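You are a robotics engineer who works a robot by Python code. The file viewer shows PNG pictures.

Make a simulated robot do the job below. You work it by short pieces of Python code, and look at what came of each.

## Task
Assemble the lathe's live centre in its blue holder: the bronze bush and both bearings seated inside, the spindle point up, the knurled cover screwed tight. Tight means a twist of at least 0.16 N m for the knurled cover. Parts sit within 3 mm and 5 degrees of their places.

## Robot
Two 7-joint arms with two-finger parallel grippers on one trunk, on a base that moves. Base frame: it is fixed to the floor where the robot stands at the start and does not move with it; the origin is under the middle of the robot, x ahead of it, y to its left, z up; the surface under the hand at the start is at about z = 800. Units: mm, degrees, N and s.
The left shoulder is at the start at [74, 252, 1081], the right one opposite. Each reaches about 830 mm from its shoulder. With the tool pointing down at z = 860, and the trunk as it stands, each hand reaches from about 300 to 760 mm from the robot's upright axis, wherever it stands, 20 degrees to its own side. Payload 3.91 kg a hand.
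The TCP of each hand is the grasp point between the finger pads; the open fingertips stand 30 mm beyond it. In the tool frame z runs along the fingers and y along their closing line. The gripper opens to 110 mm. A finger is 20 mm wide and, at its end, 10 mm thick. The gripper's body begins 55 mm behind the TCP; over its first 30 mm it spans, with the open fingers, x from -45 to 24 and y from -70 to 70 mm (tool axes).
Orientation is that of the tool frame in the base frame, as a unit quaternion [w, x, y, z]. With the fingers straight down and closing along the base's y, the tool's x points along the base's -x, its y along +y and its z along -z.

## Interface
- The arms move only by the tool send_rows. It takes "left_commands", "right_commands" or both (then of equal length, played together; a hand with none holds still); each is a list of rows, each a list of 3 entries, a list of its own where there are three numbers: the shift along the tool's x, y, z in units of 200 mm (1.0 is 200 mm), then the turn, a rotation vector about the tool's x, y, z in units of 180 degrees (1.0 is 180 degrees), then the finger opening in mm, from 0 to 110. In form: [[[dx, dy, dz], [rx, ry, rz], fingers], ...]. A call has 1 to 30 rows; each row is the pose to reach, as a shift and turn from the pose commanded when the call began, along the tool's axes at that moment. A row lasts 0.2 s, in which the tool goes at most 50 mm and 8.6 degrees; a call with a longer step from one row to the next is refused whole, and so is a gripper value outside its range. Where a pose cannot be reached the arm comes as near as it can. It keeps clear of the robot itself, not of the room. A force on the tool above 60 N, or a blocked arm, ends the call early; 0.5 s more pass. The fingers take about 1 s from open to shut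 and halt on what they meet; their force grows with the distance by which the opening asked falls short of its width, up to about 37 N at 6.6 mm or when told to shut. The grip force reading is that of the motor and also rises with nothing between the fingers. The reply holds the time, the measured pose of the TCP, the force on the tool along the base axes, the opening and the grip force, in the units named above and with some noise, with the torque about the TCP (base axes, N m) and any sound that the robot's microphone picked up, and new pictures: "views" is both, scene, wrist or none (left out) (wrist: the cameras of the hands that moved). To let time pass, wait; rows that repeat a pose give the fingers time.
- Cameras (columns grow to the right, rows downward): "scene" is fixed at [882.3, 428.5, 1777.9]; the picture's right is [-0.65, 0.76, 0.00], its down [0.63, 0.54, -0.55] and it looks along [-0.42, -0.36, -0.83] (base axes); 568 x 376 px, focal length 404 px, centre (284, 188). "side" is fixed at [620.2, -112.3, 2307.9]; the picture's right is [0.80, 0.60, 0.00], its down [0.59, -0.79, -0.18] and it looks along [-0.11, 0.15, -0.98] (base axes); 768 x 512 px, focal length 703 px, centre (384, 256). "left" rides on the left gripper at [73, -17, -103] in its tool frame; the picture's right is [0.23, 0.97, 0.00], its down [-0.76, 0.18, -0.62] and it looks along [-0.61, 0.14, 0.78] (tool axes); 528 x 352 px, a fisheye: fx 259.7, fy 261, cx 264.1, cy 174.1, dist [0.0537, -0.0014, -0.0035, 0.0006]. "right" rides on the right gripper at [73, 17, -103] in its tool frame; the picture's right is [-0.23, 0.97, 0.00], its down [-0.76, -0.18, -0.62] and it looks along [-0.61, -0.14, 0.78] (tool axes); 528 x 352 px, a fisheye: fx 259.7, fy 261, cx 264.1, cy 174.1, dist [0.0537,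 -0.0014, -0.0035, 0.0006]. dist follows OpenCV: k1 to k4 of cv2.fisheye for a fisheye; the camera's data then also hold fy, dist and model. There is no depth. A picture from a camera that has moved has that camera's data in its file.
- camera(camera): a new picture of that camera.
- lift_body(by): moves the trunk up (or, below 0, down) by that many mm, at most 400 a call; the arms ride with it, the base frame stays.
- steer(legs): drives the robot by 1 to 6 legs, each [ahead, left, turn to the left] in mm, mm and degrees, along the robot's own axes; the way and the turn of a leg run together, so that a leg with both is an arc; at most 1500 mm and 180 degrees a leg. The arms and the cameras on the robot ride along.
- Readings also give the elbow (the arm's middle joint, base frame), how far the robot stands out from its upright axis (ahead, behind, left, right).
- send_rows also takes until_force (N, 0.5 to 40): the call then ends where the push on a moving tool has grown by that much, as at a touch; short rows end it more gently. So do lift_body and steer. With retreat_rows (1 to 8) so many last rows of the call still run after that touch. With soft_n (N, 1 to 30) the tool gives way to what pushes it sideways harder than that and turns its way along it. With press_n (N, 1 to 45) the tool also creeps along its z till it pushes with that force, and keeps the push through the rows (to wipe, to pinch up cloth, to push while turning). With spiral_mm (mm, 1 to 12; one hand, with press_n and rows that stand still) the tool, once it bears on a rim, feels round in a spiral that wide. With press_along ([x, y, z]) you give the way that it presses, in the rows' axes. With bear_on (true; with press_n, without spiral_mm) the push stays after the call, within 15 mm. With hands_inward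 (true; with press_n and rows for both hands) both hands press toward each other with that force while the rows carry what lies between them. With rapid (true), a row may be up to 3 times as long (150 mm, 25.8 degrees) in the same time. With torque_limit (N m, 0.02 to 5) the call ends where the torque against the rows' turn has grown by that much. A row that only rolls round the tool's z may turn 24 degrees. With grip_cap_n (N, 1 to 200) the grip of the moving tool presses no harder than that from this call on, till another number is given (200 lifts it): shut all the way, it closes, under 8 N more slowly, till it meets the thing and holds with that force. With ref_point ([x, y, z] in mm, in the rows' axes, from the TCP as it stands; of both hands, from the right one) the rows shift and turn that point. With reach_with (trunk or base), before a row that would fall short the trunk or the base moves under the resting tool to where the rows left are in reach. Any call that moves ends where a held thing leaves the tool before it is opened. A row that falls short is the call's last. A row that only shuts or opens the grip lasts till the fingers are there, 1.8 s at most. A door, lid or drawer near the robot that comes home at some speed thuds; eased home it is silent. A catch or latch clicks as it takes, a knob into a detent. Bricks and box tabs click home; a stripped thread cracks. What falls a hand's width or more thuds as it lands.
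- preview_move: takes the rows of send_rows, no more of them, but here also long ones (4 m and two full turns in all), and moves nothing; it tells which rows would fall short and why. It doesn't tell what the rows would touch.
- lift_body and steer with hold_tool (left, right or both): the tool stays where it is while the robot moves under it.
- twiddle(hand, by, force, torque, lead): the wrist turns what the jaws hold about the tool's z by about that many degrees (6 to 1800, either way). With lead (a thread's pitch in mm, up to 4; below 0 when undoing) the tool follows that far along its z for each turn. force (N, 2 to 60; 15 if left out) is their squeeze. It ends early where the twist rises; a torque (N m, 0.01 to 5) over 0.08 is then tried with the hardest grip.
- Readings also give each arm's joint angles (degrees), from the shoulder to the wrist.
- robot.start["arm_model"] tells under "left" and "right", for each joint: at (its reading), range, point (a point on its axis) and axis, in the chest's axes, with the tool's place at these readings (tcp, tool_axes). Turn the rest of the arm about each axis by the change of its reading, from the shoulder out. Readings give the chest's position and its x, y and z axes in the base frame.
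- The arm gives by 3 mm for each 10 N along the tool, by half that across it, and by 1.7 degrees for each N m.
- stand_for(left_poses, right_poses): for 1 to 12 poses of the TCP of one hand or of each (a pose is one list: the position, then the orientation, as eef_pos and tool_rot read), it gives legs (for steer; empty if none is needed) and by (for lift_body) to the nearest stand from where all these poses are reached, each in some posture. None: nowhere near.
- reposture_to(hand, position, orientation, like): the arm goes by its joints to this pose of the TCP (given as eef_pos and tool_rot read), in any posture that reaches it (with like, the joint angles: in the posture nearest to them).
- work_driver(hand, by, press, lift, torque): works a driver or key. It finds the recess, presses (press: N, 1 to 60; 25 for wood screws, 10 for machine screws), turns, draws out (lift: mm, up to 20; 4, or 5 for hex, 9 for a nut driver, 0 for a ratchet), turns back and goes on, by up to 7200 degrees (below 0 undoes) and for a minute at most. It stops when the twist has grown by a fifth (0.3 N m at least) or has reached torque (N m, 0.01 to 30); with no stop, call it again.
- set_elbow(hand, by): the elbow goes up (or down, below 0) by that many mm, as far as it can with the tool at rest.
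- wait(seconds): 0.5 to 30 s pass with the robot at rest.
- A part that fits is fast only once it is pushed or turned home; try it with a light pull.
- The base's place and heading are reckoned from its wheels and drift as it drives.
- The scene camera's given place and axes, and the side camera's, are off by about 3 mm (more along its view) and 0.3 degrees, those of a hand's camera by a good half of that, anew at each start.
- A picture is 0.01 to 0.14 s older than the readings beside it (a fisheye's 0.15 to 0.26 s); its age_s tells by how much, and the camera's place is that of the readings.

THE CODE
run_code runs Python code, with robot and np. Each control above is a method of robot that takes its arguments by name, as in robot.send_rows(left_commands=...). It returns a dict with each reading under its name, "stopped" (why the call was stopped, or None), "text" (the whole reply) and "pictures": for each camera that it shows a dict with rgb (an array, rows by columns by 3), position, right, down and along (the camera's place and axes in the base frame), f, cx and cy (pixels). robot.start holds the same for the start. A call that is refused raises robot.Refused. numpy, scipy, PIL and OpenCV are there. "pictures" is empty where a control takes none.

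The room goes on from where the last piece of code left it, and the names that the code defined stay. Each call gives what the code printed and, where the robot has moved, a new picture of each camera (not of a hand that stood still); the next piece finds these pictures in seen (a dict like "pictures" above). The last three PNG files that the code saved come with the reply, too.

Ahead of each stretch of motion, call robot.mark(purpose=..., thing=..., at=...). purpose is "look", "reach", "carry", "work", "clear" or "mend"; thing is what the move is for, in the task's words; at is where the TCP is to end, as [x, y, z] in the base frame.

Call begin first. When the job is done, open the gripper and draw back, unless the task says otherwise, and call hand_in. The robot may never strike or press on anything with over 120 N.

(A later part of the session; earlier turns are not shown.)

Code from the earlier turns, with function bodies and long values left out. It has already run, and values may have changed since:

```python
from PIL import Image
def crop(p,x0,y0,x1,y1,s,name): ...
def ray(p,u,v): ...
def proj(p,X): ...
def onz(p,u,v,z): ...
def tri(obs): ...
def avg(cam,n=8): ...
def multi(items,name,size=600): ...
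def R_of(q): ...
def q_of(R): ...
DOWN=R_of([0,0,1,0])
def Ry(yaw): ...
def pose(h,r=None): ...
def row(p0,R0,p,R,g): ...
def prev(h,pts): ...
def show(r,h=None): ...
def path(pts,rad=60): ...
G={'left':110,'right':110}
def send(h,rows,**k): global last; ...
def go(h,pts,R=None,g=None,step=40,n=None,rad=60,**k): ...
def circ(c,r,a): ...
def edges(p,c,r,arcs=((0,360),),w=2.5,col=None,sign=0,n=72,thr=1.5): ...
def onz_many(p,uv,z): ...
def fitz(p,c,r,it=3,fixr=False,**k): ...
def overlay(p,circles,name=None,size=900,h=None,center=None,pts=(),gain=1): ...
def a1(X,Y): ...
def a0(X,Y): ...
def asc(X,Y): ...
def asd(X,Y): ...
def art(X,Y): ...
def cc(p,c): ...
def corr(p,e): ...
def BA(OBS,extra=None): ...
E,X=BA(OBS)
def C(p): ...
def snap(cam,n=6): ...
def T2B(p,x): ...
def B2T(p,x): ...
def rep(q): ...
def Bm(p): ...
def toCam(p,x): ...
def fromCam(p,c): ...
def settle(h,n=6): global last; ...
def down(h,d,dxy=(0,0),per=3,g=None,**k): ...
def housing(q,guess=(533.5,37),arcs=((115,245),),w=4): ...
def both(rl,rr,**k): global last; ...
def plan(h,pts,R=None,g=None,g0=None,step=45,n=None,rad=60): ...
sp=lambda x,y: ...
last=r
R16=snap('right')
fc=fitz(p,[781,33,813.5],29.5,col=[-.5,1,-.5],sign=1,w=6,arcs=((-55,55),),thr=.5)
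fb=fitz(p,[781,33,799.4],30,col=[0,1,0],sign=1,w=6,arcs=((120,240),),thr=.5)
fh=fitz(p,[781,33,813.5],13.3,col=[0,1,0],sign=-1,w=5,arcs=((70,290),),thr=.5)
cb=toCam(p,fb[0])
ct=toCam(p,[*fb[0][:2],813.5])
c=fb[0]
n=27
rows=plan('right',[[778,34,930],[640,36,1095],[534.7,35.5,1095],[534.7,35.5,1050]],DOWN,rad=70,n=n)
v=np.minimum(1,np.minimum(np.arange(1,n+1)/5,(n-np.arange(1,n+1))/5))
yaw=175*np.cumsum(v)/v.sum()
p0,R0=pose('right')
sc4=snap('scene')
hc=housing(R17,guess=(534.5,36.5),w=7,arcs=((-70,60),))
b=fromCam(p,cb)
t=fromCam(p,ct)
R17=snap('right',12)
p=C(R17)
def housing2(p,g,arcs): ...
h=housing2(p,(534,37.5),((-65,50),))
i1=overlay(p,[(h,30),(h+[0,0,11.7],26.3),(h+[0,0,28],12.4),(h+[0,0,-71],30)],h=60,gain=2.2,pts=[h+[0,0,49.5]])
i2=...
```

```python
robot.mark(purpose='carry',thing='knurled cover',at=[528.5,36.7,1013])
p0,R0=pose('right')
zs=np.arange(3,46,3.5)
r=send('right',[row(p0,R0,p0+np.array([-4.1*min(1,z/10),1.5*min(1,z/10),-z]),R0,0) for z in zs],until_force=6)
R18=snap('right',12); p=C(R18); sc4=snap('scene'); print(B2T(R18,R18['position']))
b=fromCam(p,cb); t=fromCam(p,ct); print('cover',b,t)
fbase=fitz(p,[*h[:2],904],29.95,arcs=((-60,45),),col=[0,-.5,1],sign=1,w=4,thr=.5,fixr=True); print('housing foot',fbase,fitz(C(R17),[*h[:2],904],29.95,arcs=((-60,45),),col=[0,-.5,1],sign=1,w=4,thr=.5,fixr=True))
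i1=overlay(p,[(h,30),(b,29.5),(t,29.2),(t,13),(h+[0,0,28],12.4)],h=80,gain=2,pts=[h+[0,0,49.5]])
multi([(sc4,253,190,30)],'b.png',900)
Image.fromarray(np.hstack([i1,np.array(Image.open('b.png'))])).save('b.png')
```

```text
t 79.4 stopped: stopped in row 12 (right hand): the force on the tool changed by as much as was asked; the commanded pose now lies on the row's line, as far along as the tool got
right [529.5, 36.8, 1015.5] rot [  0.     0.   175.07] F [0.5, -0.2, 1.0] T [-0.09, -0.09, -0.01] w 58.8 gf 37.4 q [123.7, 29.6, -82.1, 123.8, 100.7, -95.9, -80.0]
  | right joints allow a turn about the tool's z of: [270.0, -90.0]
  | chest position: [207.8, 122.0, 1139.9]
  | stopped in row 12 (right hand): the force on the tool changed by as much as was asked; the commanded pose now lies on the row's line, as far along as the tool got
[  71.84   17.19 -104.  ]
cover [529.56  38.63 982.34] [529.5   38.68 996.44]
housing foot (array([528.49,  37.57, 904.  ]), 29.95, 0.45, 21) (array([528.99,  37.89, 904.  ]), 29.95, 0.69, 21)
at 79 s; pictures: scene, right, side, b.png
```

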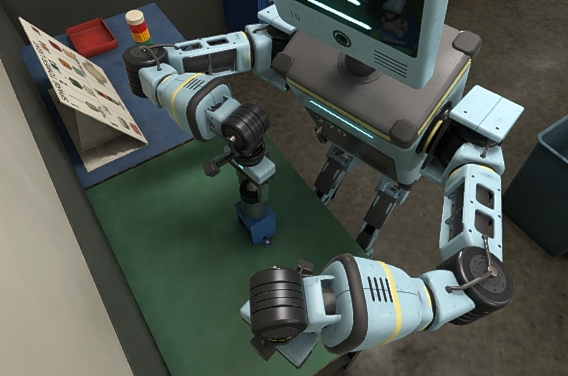

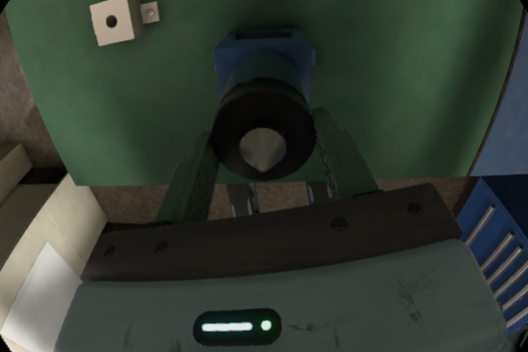

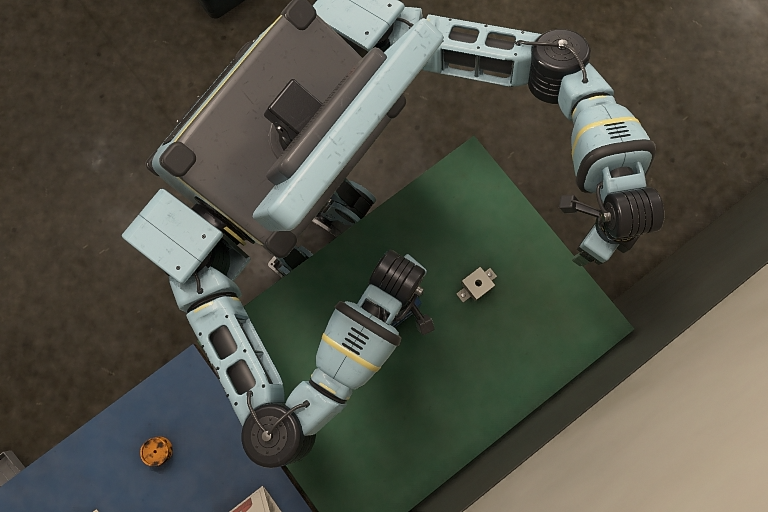

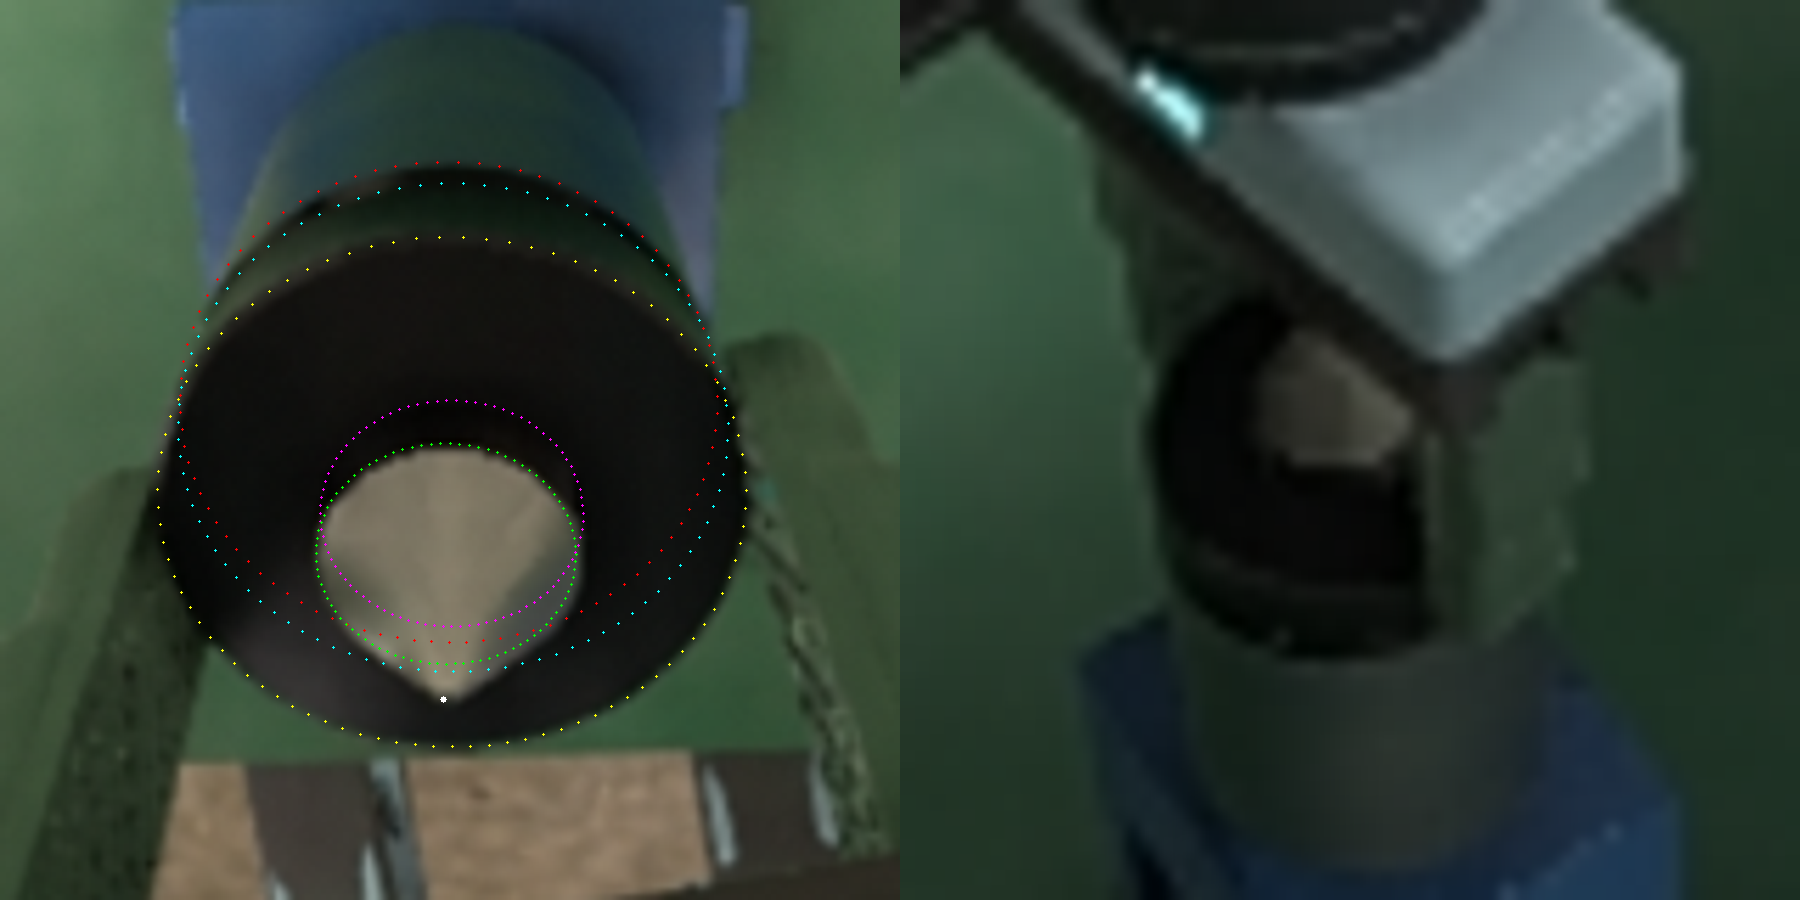

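```python
robot.mark(purpose='work',thing='knurled cover',at=[532,36,1011])
def turn(deg,per=8,ref=(2.5,0.3,30),**k):
    n=int(np.ceil(abs(deg)/per))
    return send('right',[[[0,0,0],[0,0,deg*i/n/180],G['right']] for i in range(1,n+1)],ref_point=list(ref),**k)
r=turn(88,press_n=6,torque_limit=0.35,grip_cap_n=22)
R19=snap('right'); sc4=snap('scene')
multi([(R19,264,128,80),(sc4,253,190,30)],'a.png',800)
```

```text
t 82.2 stopped: None
right [531.3, 38.1, 1016.0] rot [ 0.    0.   86.92] F [-1.9, -3.5, 4.4] T [-0.02, 0.01, 0.05] w 58.9 gf 23.6 q [126.4, 29.4, -85.1, 123.2, 101.7, -93.4, 7.2]
  | right joints allow a turn about the tool's z of: [170.0, -180.0]
  | chest position: [207.5, 121.7, 1139.9]
at 82 s; pictures: scene, right, side, a.png
```

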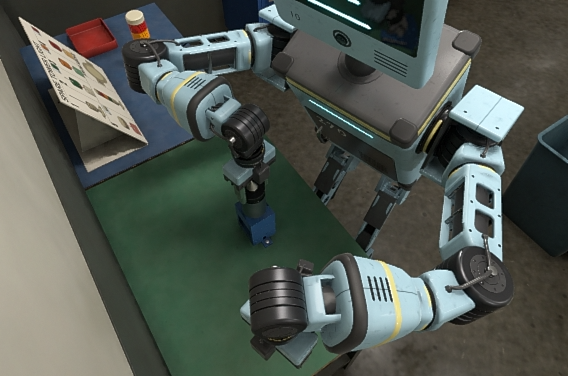

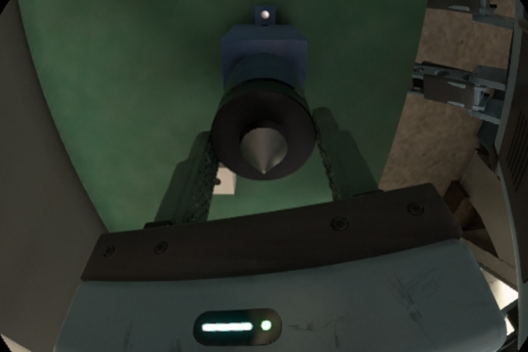

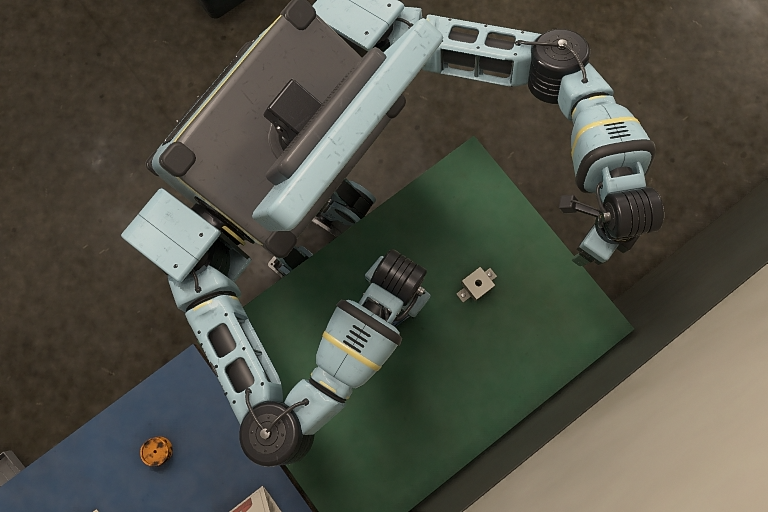

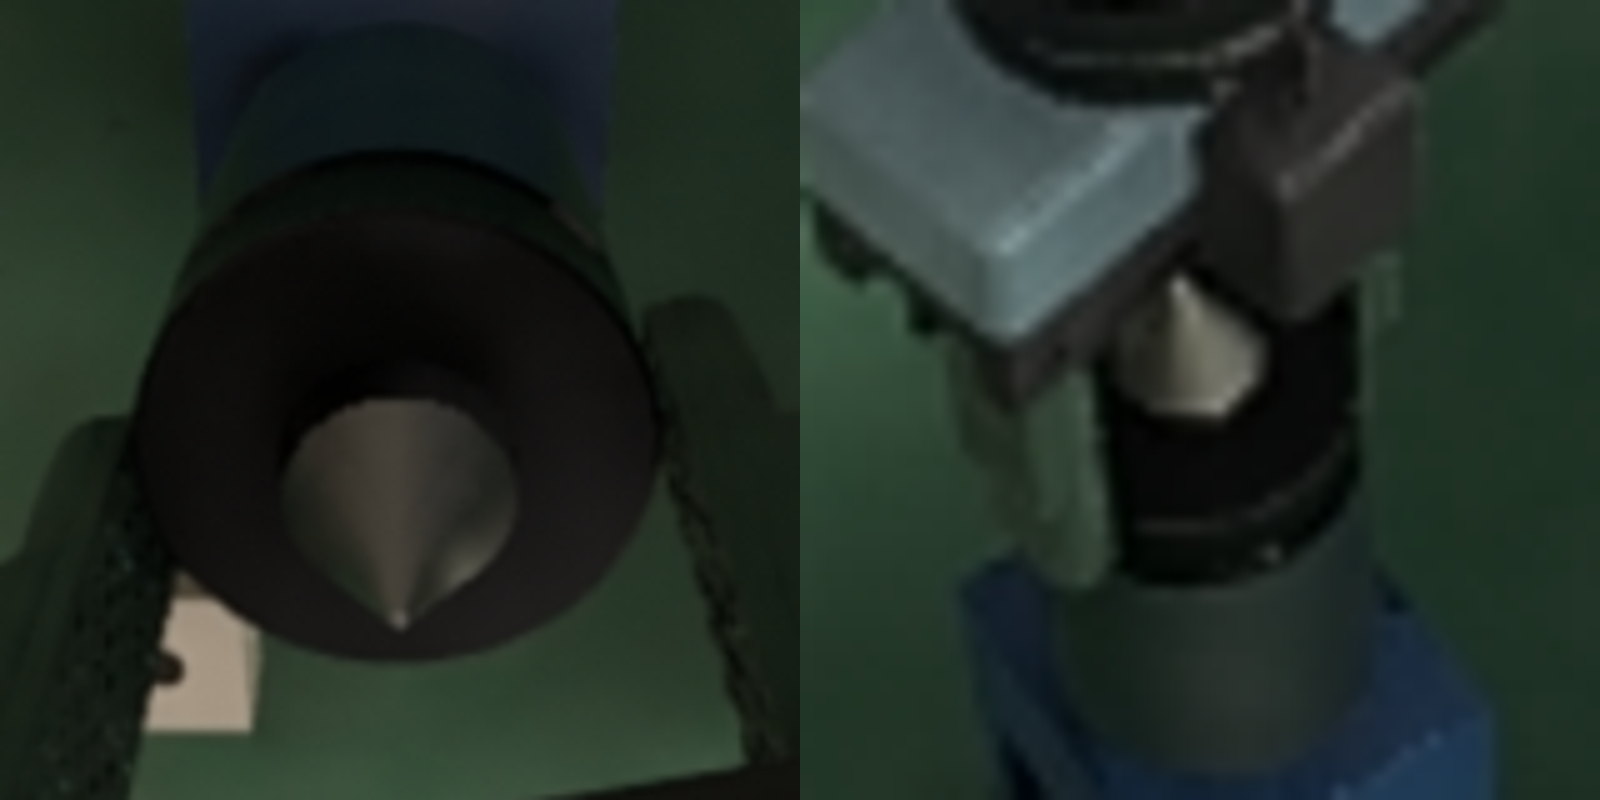

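```python
def turn(deg,per=8,ref=(2.0,0.2,30),shift=(0,0,0),**k):
    n=int(np.ceil(abs(deg)/per)); p0,R0=pose('right'); s=R0.inv().apply(shift)/200
    return send('right',[[list(map(float,s*min(1,i/3))),[0,0,deg*i/n/180],G['right']] for i in range(1,n+1)],ref_point=list(ref),**k)
r=turn(160,shift=(-.3,-.5,0),press_n=6,torque_limit=0.35)
R20=snap('right',12); sc4=snap('scene')
multi([(R20,264,128,80),(sc4,253,190,30)],'a.png',800)
def conerel(q):
    # height of the cone's base over the cover's top, from the hand camera
    p=C(q); t=fromCam(p,ct); d=p['position']-t; a=np.degrees(np.arctan2(d[1],d[0]))
    c,r,e,n=fitz(p,t+[0,0,8],12.4,arcs=((a-65,a+65),),sign=-1,w=4,fixr=True)
    u=d[:2]/np.linalg.norm(d[:2]); s=((t-p['position'])[:2]@u)/((c-p['position'])[:2]@u)
    return round((p['position']+(c-p['position'])*s-t)[2],2)
print([conerel(q) for q in (R18,R19,R20)])
```

```text
t 86.6 stopped: None
right [532.0, 34.8, 1013.7] rot [ -0.09  -0.07 -73.01] F [1.2, 1.2, 4.7] T [-0.1, 0.04, 0.06] w 58.9 gf 22.5 q [133.0, 30.2, -92.1, 123.4, 104.6, -87.5, 165.4]
  | right joints allow a turn about the tool's z of: [10.0, -340.0]
  | chest position: [207.8, 122.1, 1139.9]
[np.float64(8.48), np.float64(8.17), np.float64(8.28)]
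at 87 s; pictures: scene, right, side, a.png
```

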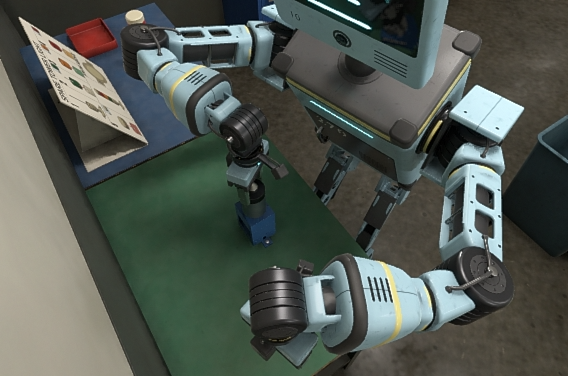

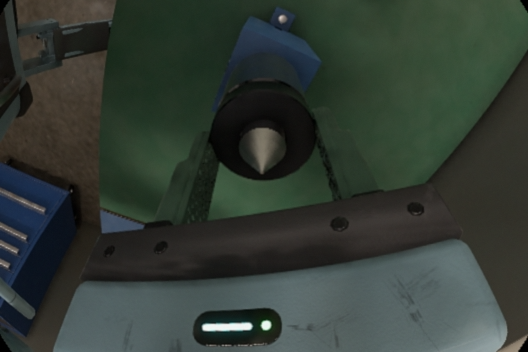

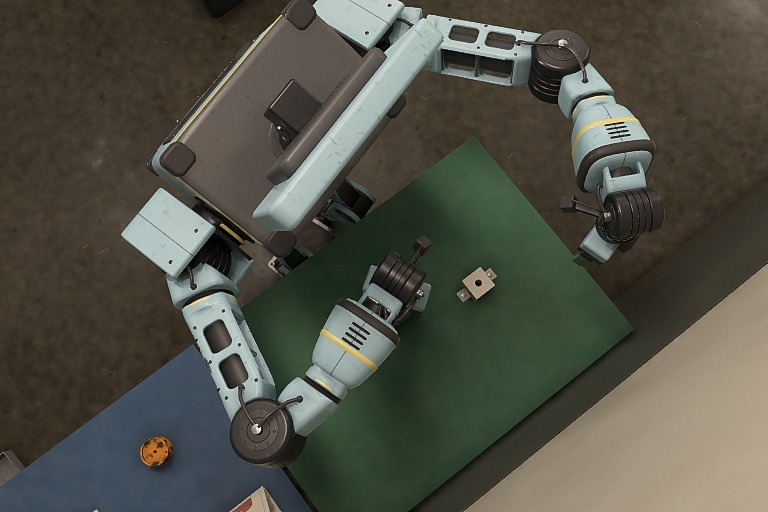

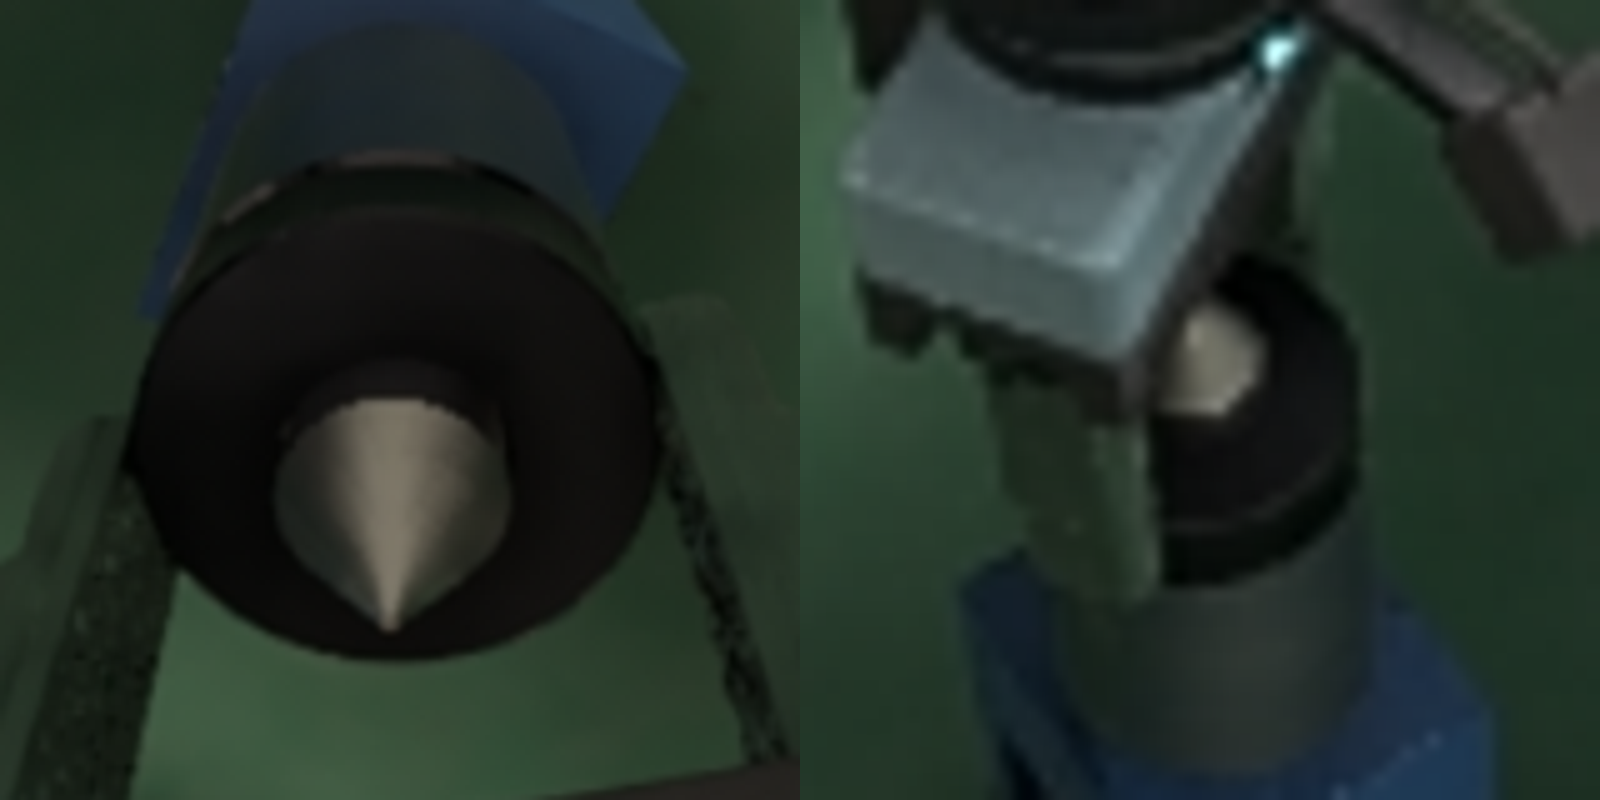

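```python
def rewind(deg,shift=(0,0,-1.5)):
    s=[float(x)/200 for x in shift]
    v=np.array([8,16]+[23.5]*int(np.ceil((deg-48)/23.5))+[16,8.]); a=np.cumsum(v)/v.sum()*deg
    return send('right',[[[0,0,0],[0,0,0],69],[s,[0,0,-3/180],69]]+[[s,[0,0,-float(3+x*(deg-3)/deg)/180],69] for x in a])
r=rewind(325,shift=(1.8,0,-1.2))
R21=snap('right',8)
r=send('right',[[[0,0,0],[0,0,0],0]],grip_cap_n=18)
R22=snap('right',8)
multi([(R21,264,128,80),(R22,264,128,80)],'a.png',800)
```

```text
t 91.4 stopped: None
right [531.7, 35.4, 1014.2] rot [   0.09   -0.07 -107.82] F [-1.1, -0.4, 0.2] T [0.01, 0.01, -0.02] w 68.8 gf 0.2 q [117.9, 28.8, -76.7, 123.7, 98.0, -101.0, -156.7]
  | right joints allow a turn about the tool's z of: [350.0, -10.0]
  | chest position: [207.5, 122.0, 1139.5]
t 92.1 stopped: None
right [531.8, 35.4, 1014.3] rot [   0.09   -0.07 -107.82] F [0.7, 0.3, 0.4] T [-0.03, 0.06, 0.01] w 59.0 gf 17.2 q [117.9, 28.8, -76.7, 123.6, 98.1, -101.0, -156.8]
  | left_mean force: [-0.17, -0.11, -0.04]
  | right_mean force: [0.24, 0.26, 0.05]
  | right joints allow a turn about the tool's z of: [350.0, -10.0]
  | chest position: [207.5, 122.1, 1139.5]
at 92 s; pictures: scene, right, side, a.png
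```

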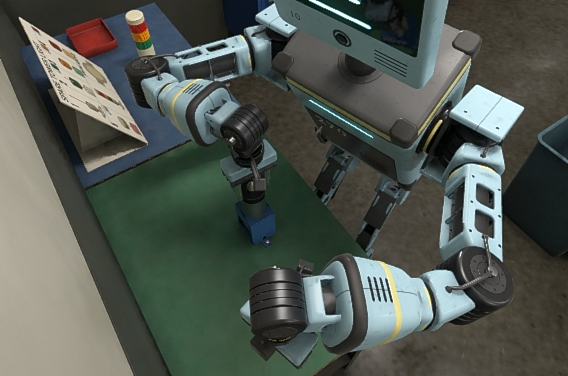

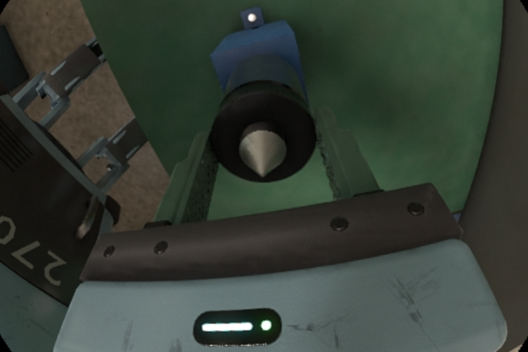

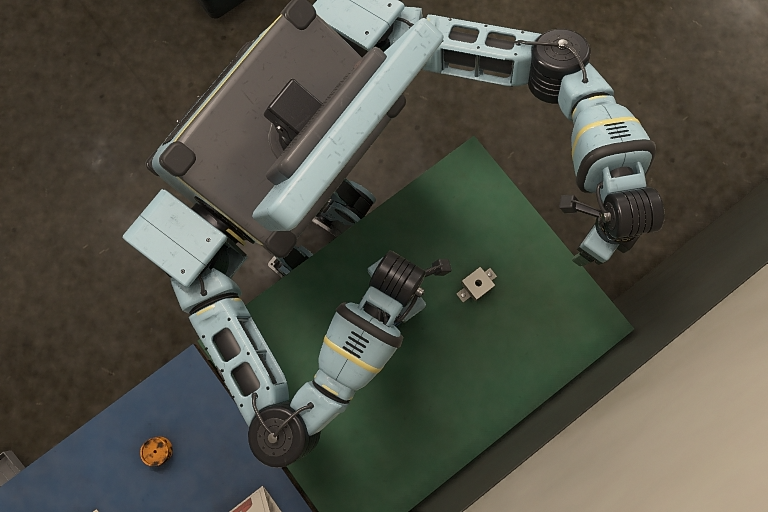

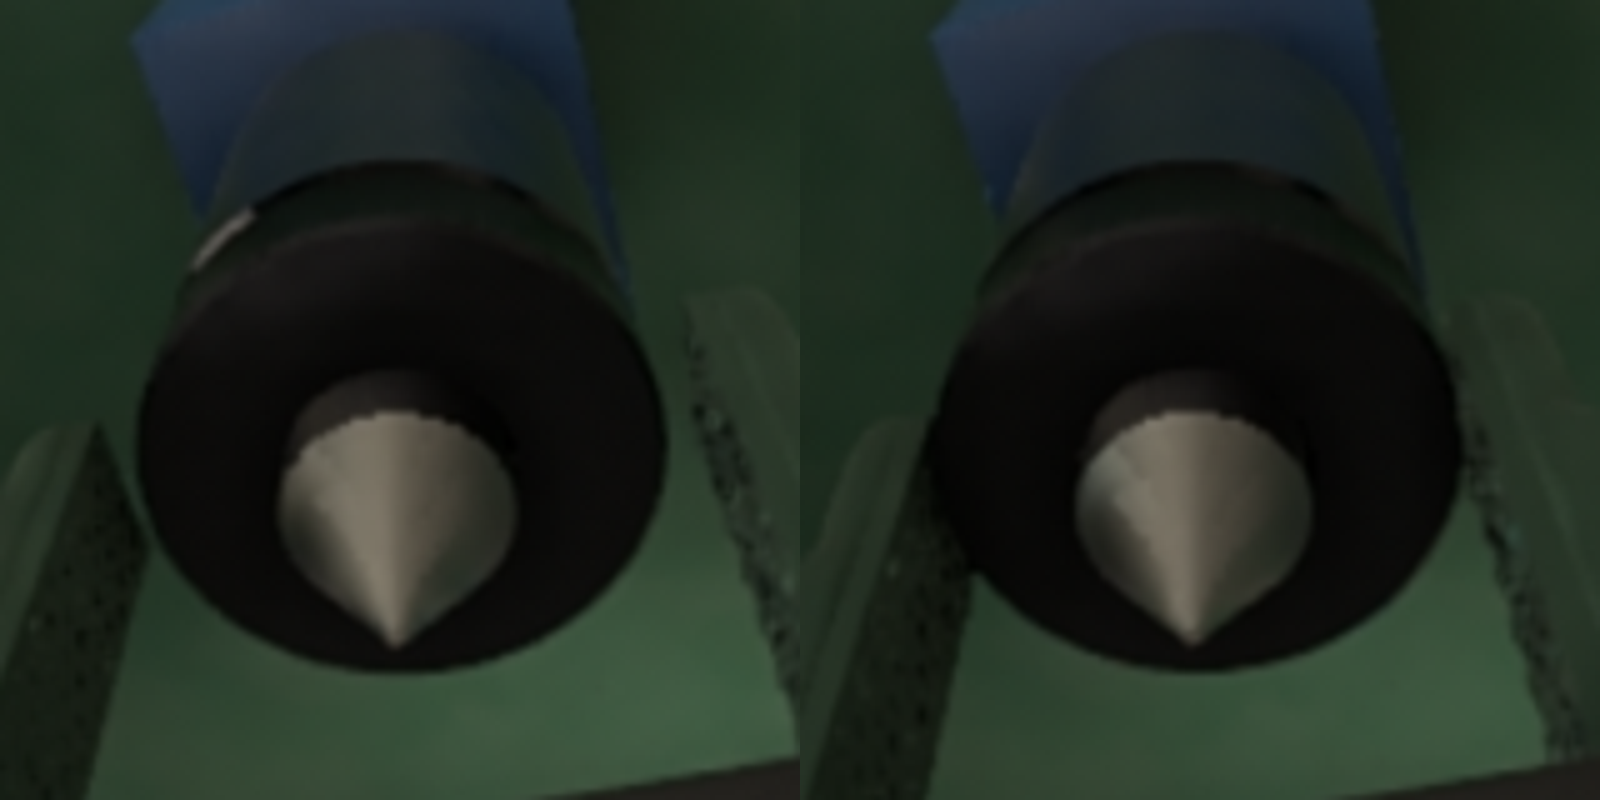

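```python
def roll(deg,per=11,**k):
    n=int(np.ceil(abs(deg)/per))
    return send('right',[[[0,0,0],[0,0,deg*i/n/180],G['right']] for i in range(1,n+1)],**k)
r=roll(322,press_n=6,torque_limit=0.35)
R23=snap('right',12); sc4=snap('scene')
multi([(R23,264,128,80),(sc4,253,190,30)],'a.png',800)
```

```text
t 98.6 stopped: None
right [531.8, 36.5, 1012.0] rot [  0.07  -0.09 -69.64] F [1.4, -3.6, 4.6] T [-0.06, 0.07, 0.04] w 59.1 gf 16.8 q [126.4, 29.9, -85.9, 123.7, 101.2, -92.8, 163.8]
  | right joints allow a turn about the tool's z of: [10.0, -330.0]
  | chest position: [207.4, 121.8, 1139.5]
at 99 s; pictures: scene, right, side, a.png
```

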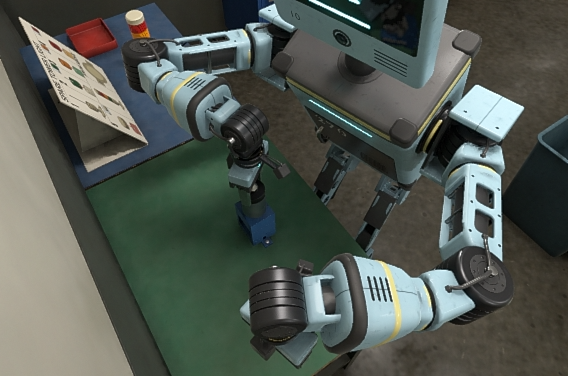

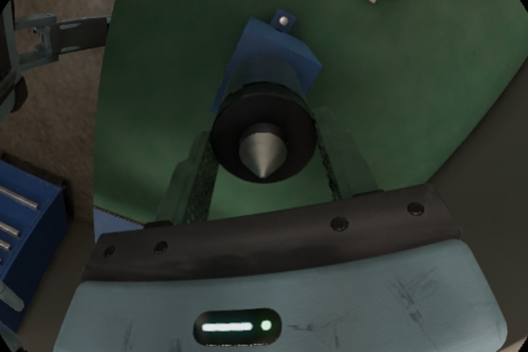

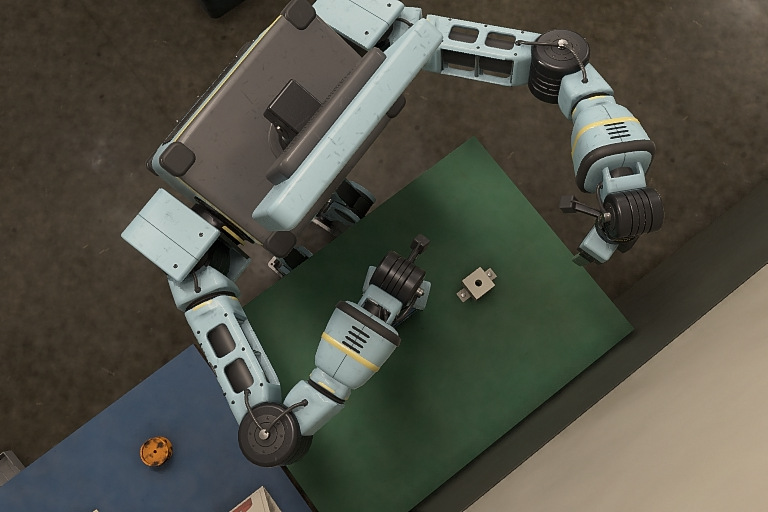

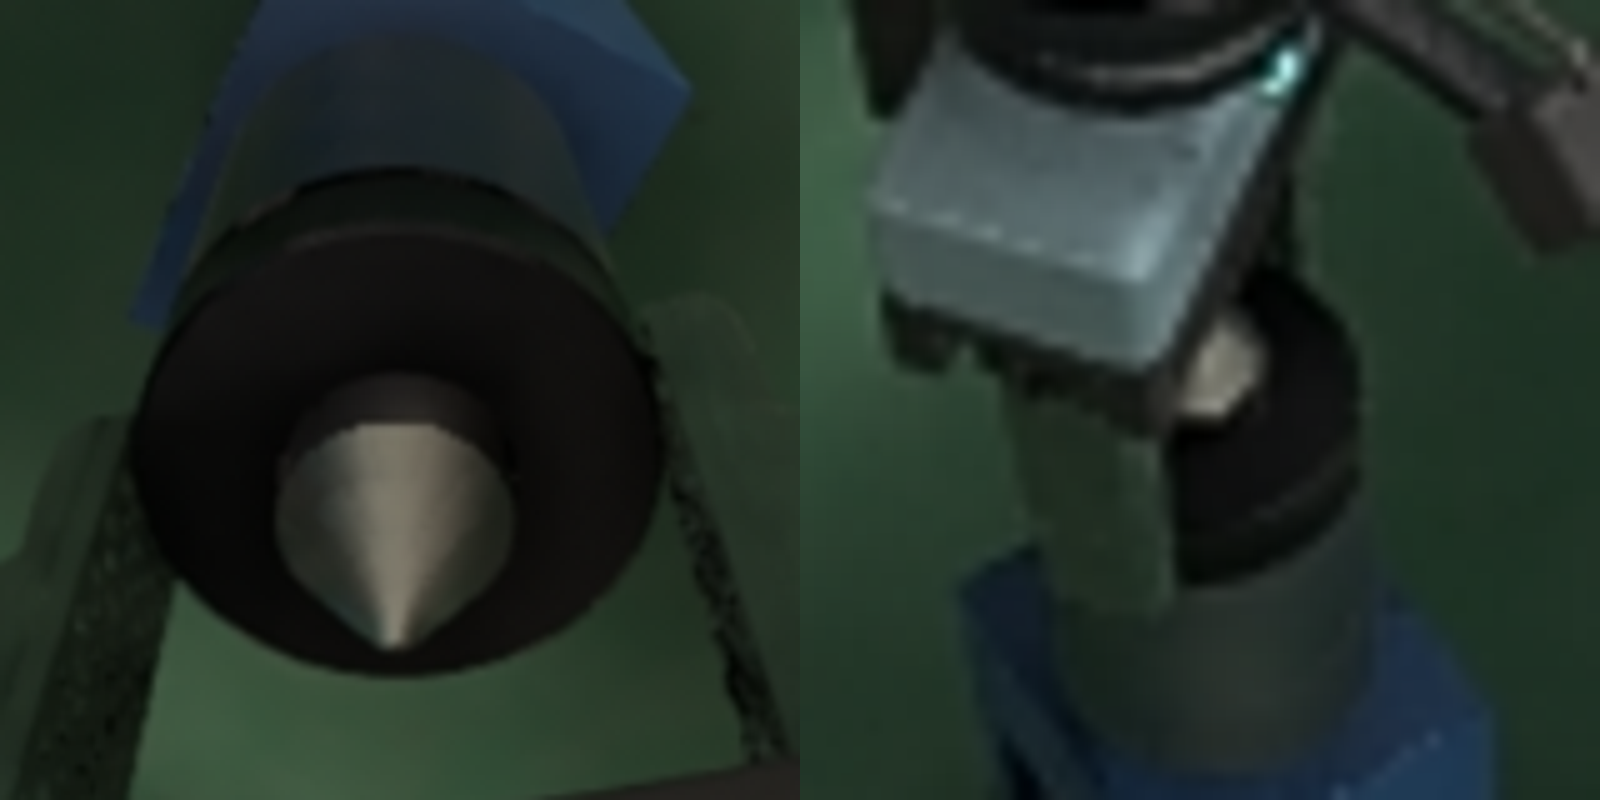

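```python
p0,R0=pose('right')
r=rewind(322,shift=R0.inv().apply([0.1,-0.3,1.2]))
r=send('right',[[[0,0,0],[0,0,0],0]],grip_cap_n=18)
R24=snap('right',8)
r=roll(322,press_n=5,torque_limit=0.35)
R25=snap('right',12); sc4=snap('scene')
multi([(R25,264,128,80),(sc4,253,190,30)],'a.png',800)
```

```text
t 103.3 stopped: None
right [532.0, 36.8, 1010.6] rot [  -0.13   -0.19 -107.98] F [0.1, -0.8, 0.9] T [-0.02, 0.0, 0.0] w 69.3 gf 0.0 q [117.8, 28.5, -76.8, 123.5, 97.9, -101.1, -156.4]
  | right joints allow a turn about the tool's z of: [330.0, -10.0]
  | chest position: [208.3, 121.9, 1140.2]
t 104.2 stopped: None
right [532.5, 36.7, 1010.6] rot [  -0.04   -0.25 -107.98] F [0.8, 0.6, -0.3] T [0.0, 0.03, 0.0] w 59.5 gf 17.4 q [117.8, 28.6, -76.8, 123.5, 97.8, -101.1, -156.6]
  | left_mean force: [0.23, -0.09, -0.06]
  | right_mean force: [0.43, -0.15, 0.07]
  | right joints allow a turn about the tool's z of: [330.0, -10.0]
  | chest position: [208.3, 121.9, 1140.2]
t 110.6 stopped: None
right [530.7, 37.2, 1009.3] rot [  0.03   0.16 -69.8 ] F [1.2, -1.3, 5.2] T [-0.02, 0.04, 0.04] w 59.5 gf 18.0 q [125.8, 29.8, -85.5, 123.6, 101.1, -93.1, 163.9]
  | right joints allow a turn about the tool's z of: [10.0, -330.0]
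  | chest position: [208.1, 121.8, 1140.2]
at 111 s; pictures: scene, side, a.png
```

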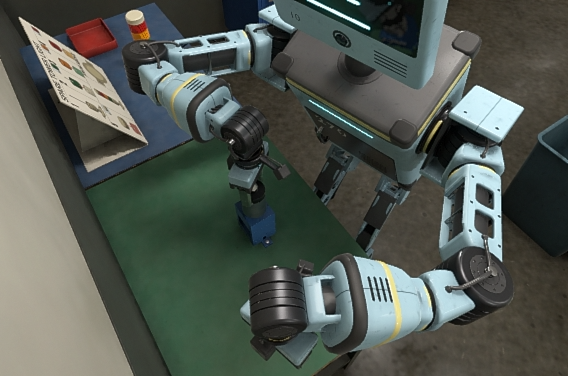

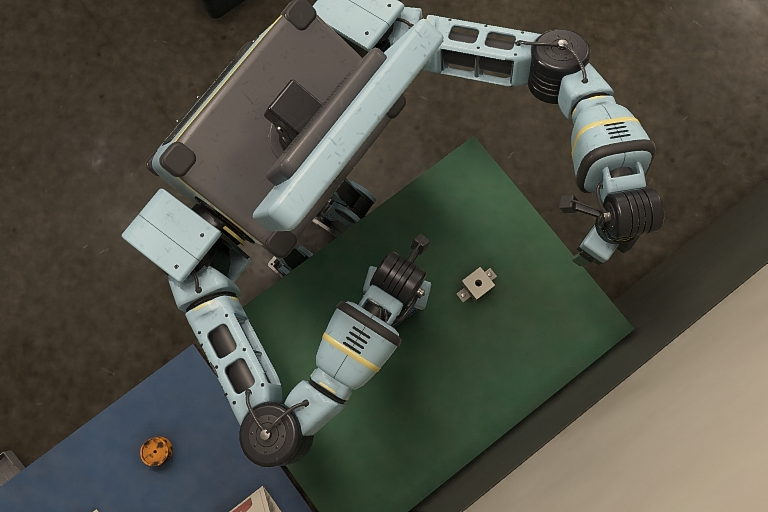

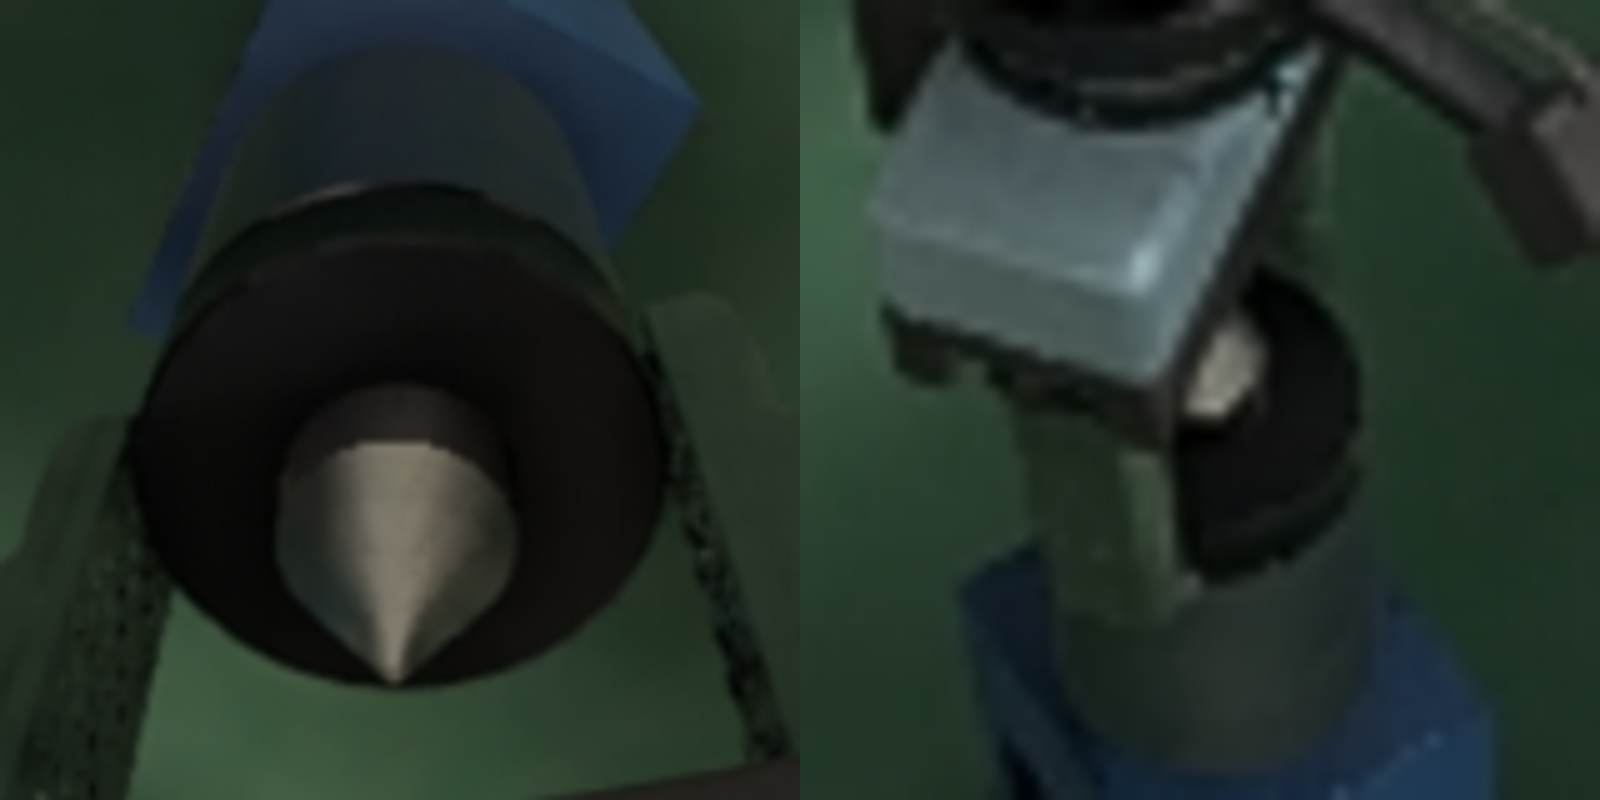

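```python
p0,R0=pose('right')
r=rewind(322,shift=R0.inv().apply([0.1,-0.1,5]))
r=send('right',[[[0,0,0],[0,0,0],0]],grip_cap_n=18)
R26=snap('right',8)
r=roll(240,per=8,press_n=5,torque_limit=0.3)
R27=snap('right',12); sc4=snap('scene')
multi([(R27,264,128,80),(sc4,253,190,30)],'a.png',800)
```

```text
t 115.3 stopped: None
right [529.9, 37.3, 1011.2] rot [  -0.09    0.07 -107.98] F [0.6, -0.1, 0.0] T [0.0, 0.02, 0.0] w 69.4 gf 0.0 q [117.2, 28.6, -76.2, 123.6, 97.7, -101.4, -156.6]
  | right joints allow a turn about the tool's z of: [330.0, -10.0]
  | chest position: [208.7, 120.9, 1139.7]
t 116.2 stopped: None
right [530.3, 37.1, 1011.3] rot [  -0.09    0.07 -107.98] F [2.9, -2.6, 0.1] T [0.01, -0.02, 0.03] w 59.3 gf 17.5 q [117.2, 28.6, -76.2, 123.6, 97.7, -101.4, -156.5]
  | left_mean force: [0.28, -0.08, -0.05]
  | right_mean force: [0.59, -0.35, 0.42]
  | right joints allow a turn about the tool's z of: [330.0, -10.0]
  | chest position: [209.0, 120.6, 1139.7]
t 121.7 stopped: stopped in row 25 (right hand): the torque grew by the amount asked; the commanded pose is now the measured one
right [530.8, 36.9, 1010.6] rot [-0.14  0.22 61.34] F [-0.1, 0.0, -0.1] T [0.01, 0.07, -0.17] w 59.3 gf 18.1 q [121.2, 29.3, -80.5, 123.7, 99.1, -97.7, 33.7]
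  | right joints allow a turn about the tool's z of: [140.0, -200.0]
  | chest position: [208.7, 120.8, 1139.6]
  | stopped in row 25 (right hand): the torque grew by the amount asked; the commanded pose is now the measured one
at 122 s; pictures: scene, right, side, a.png
```

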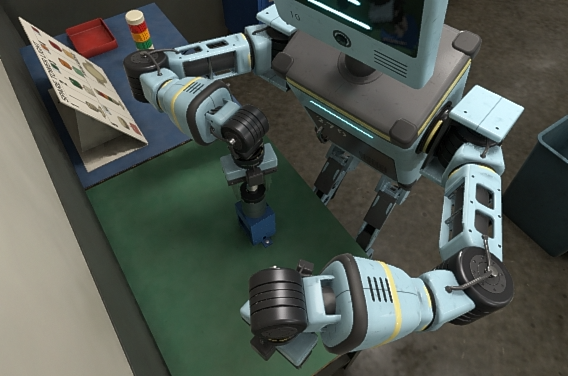

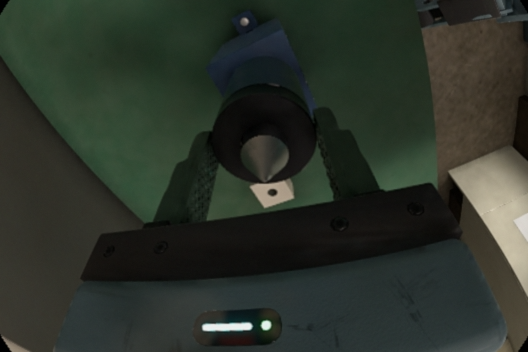

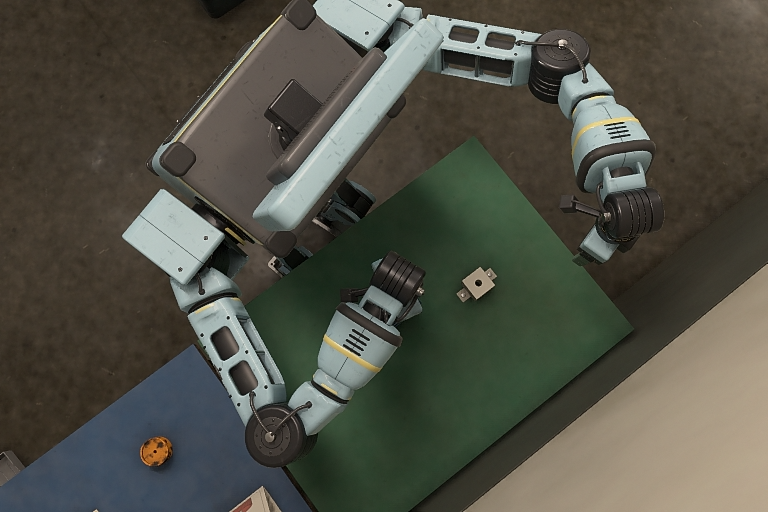

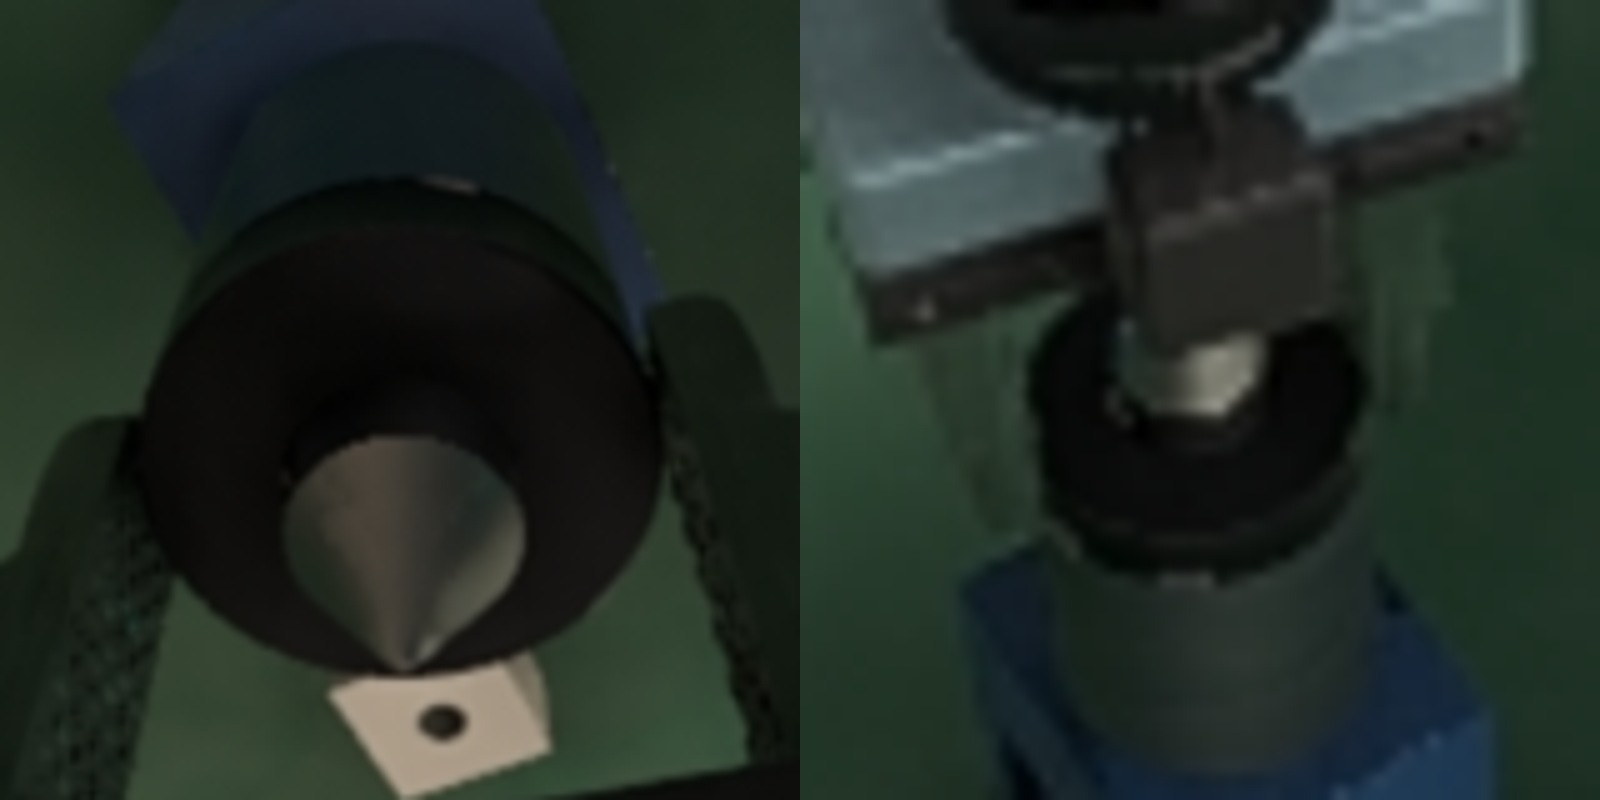

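```python
for i in range(12):
    tz=last['right_ft_torque'][2]
    if tz>0.33: break
    r=robot.send_rows(right_commands=[[[0,0,0],[0,0,(1.5 if tz<0.15 else 1.0)/180],0]]); last=r
    print(i,r['stopped'],np.round((R_of(r['right_tool_rot'])*DOWN.inv()).as_euler('xyz',degrees=True),2),r['right_ft_torque'],r['right_ft_force'],r['right_eef_pos'],[l for l in r['text'].split('\n') if 'sound' in l or 'heard' in l])
print(last['text'])
```

```text
0 None [-0.2   0.12 60.51] [0.0, -0.02, 0.18] [-0.3, 0.4, 0.2] [530.8, 36.9, 1010.7] []
1 None [-0.1   0.06 59.23] [-0.01, 0.03, 0.15] [0.6, -0.8, -0.2] [530.9, 36.9, 1010.8] []
2 None [-0.04  0.16 58.57] [-0.03, -0.02, 0.19] [-0.1, -0.5, 0.0] [530.7, 36.9, 1010.8] []
3 None [-0.09  0.31 57.74] [-0.01, 0.01, 0.37] [0.9, 0.0, -0.5] [530.8, 37.0, 1010.9] []
time: 123.8
left_eef_pos: [762.9, 319.3, 1089.9]
left_tool_rot: [-0.001, 0.001, 1.0, 0.003]
left_ft_force: [-0.2, 0.4, -0.5]
left_ft_torque: [-0.02, 0.02, -0.03]
left_gripper_width: 80.1
left_gripper_force: 0.0
left_joint angles: [125.6, 27.5, -76.9, 70.3, -88.8, 108.7, -136.0]
left_elbow: [531.8, 499.4, 1182.0]
right_eef_pos: [530.8, 37.0, 1010.9]
right_tool_rot: [-0.002, -0.483, 0.876, -0.002]
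right_ft_force: [0.9, 0.0, -0.5]
right_ft_torque: [-0.01, 0.01, 0.37]
right_gripper_width: 59.7
right_gripper_force: 17.9
right_joint angles: [121.3, 29.2, -80.6, 123.6, 99.2, -97.7, 37.3]
right_elbow: [527.8, -265.8, 1157.0]
right joints allow a turn about the tool's z of: [150.0, -210.0]
trunk travel left (down, up): [-394.0, 120.0]
robot x, y, heading: [159.7, 120.7, -0.1]
stands out: [653.0, 293.0, 455.0, 453.0]
chest position: [208.9, 120.9, 1139.7]
chest axes: [[0.8883, -0.0035, -0.4592], [0.004, 1.0, 0.0], [0.4592, -0.0018, 0.8883]]
at 124 s; pictures: scene, right, side
```

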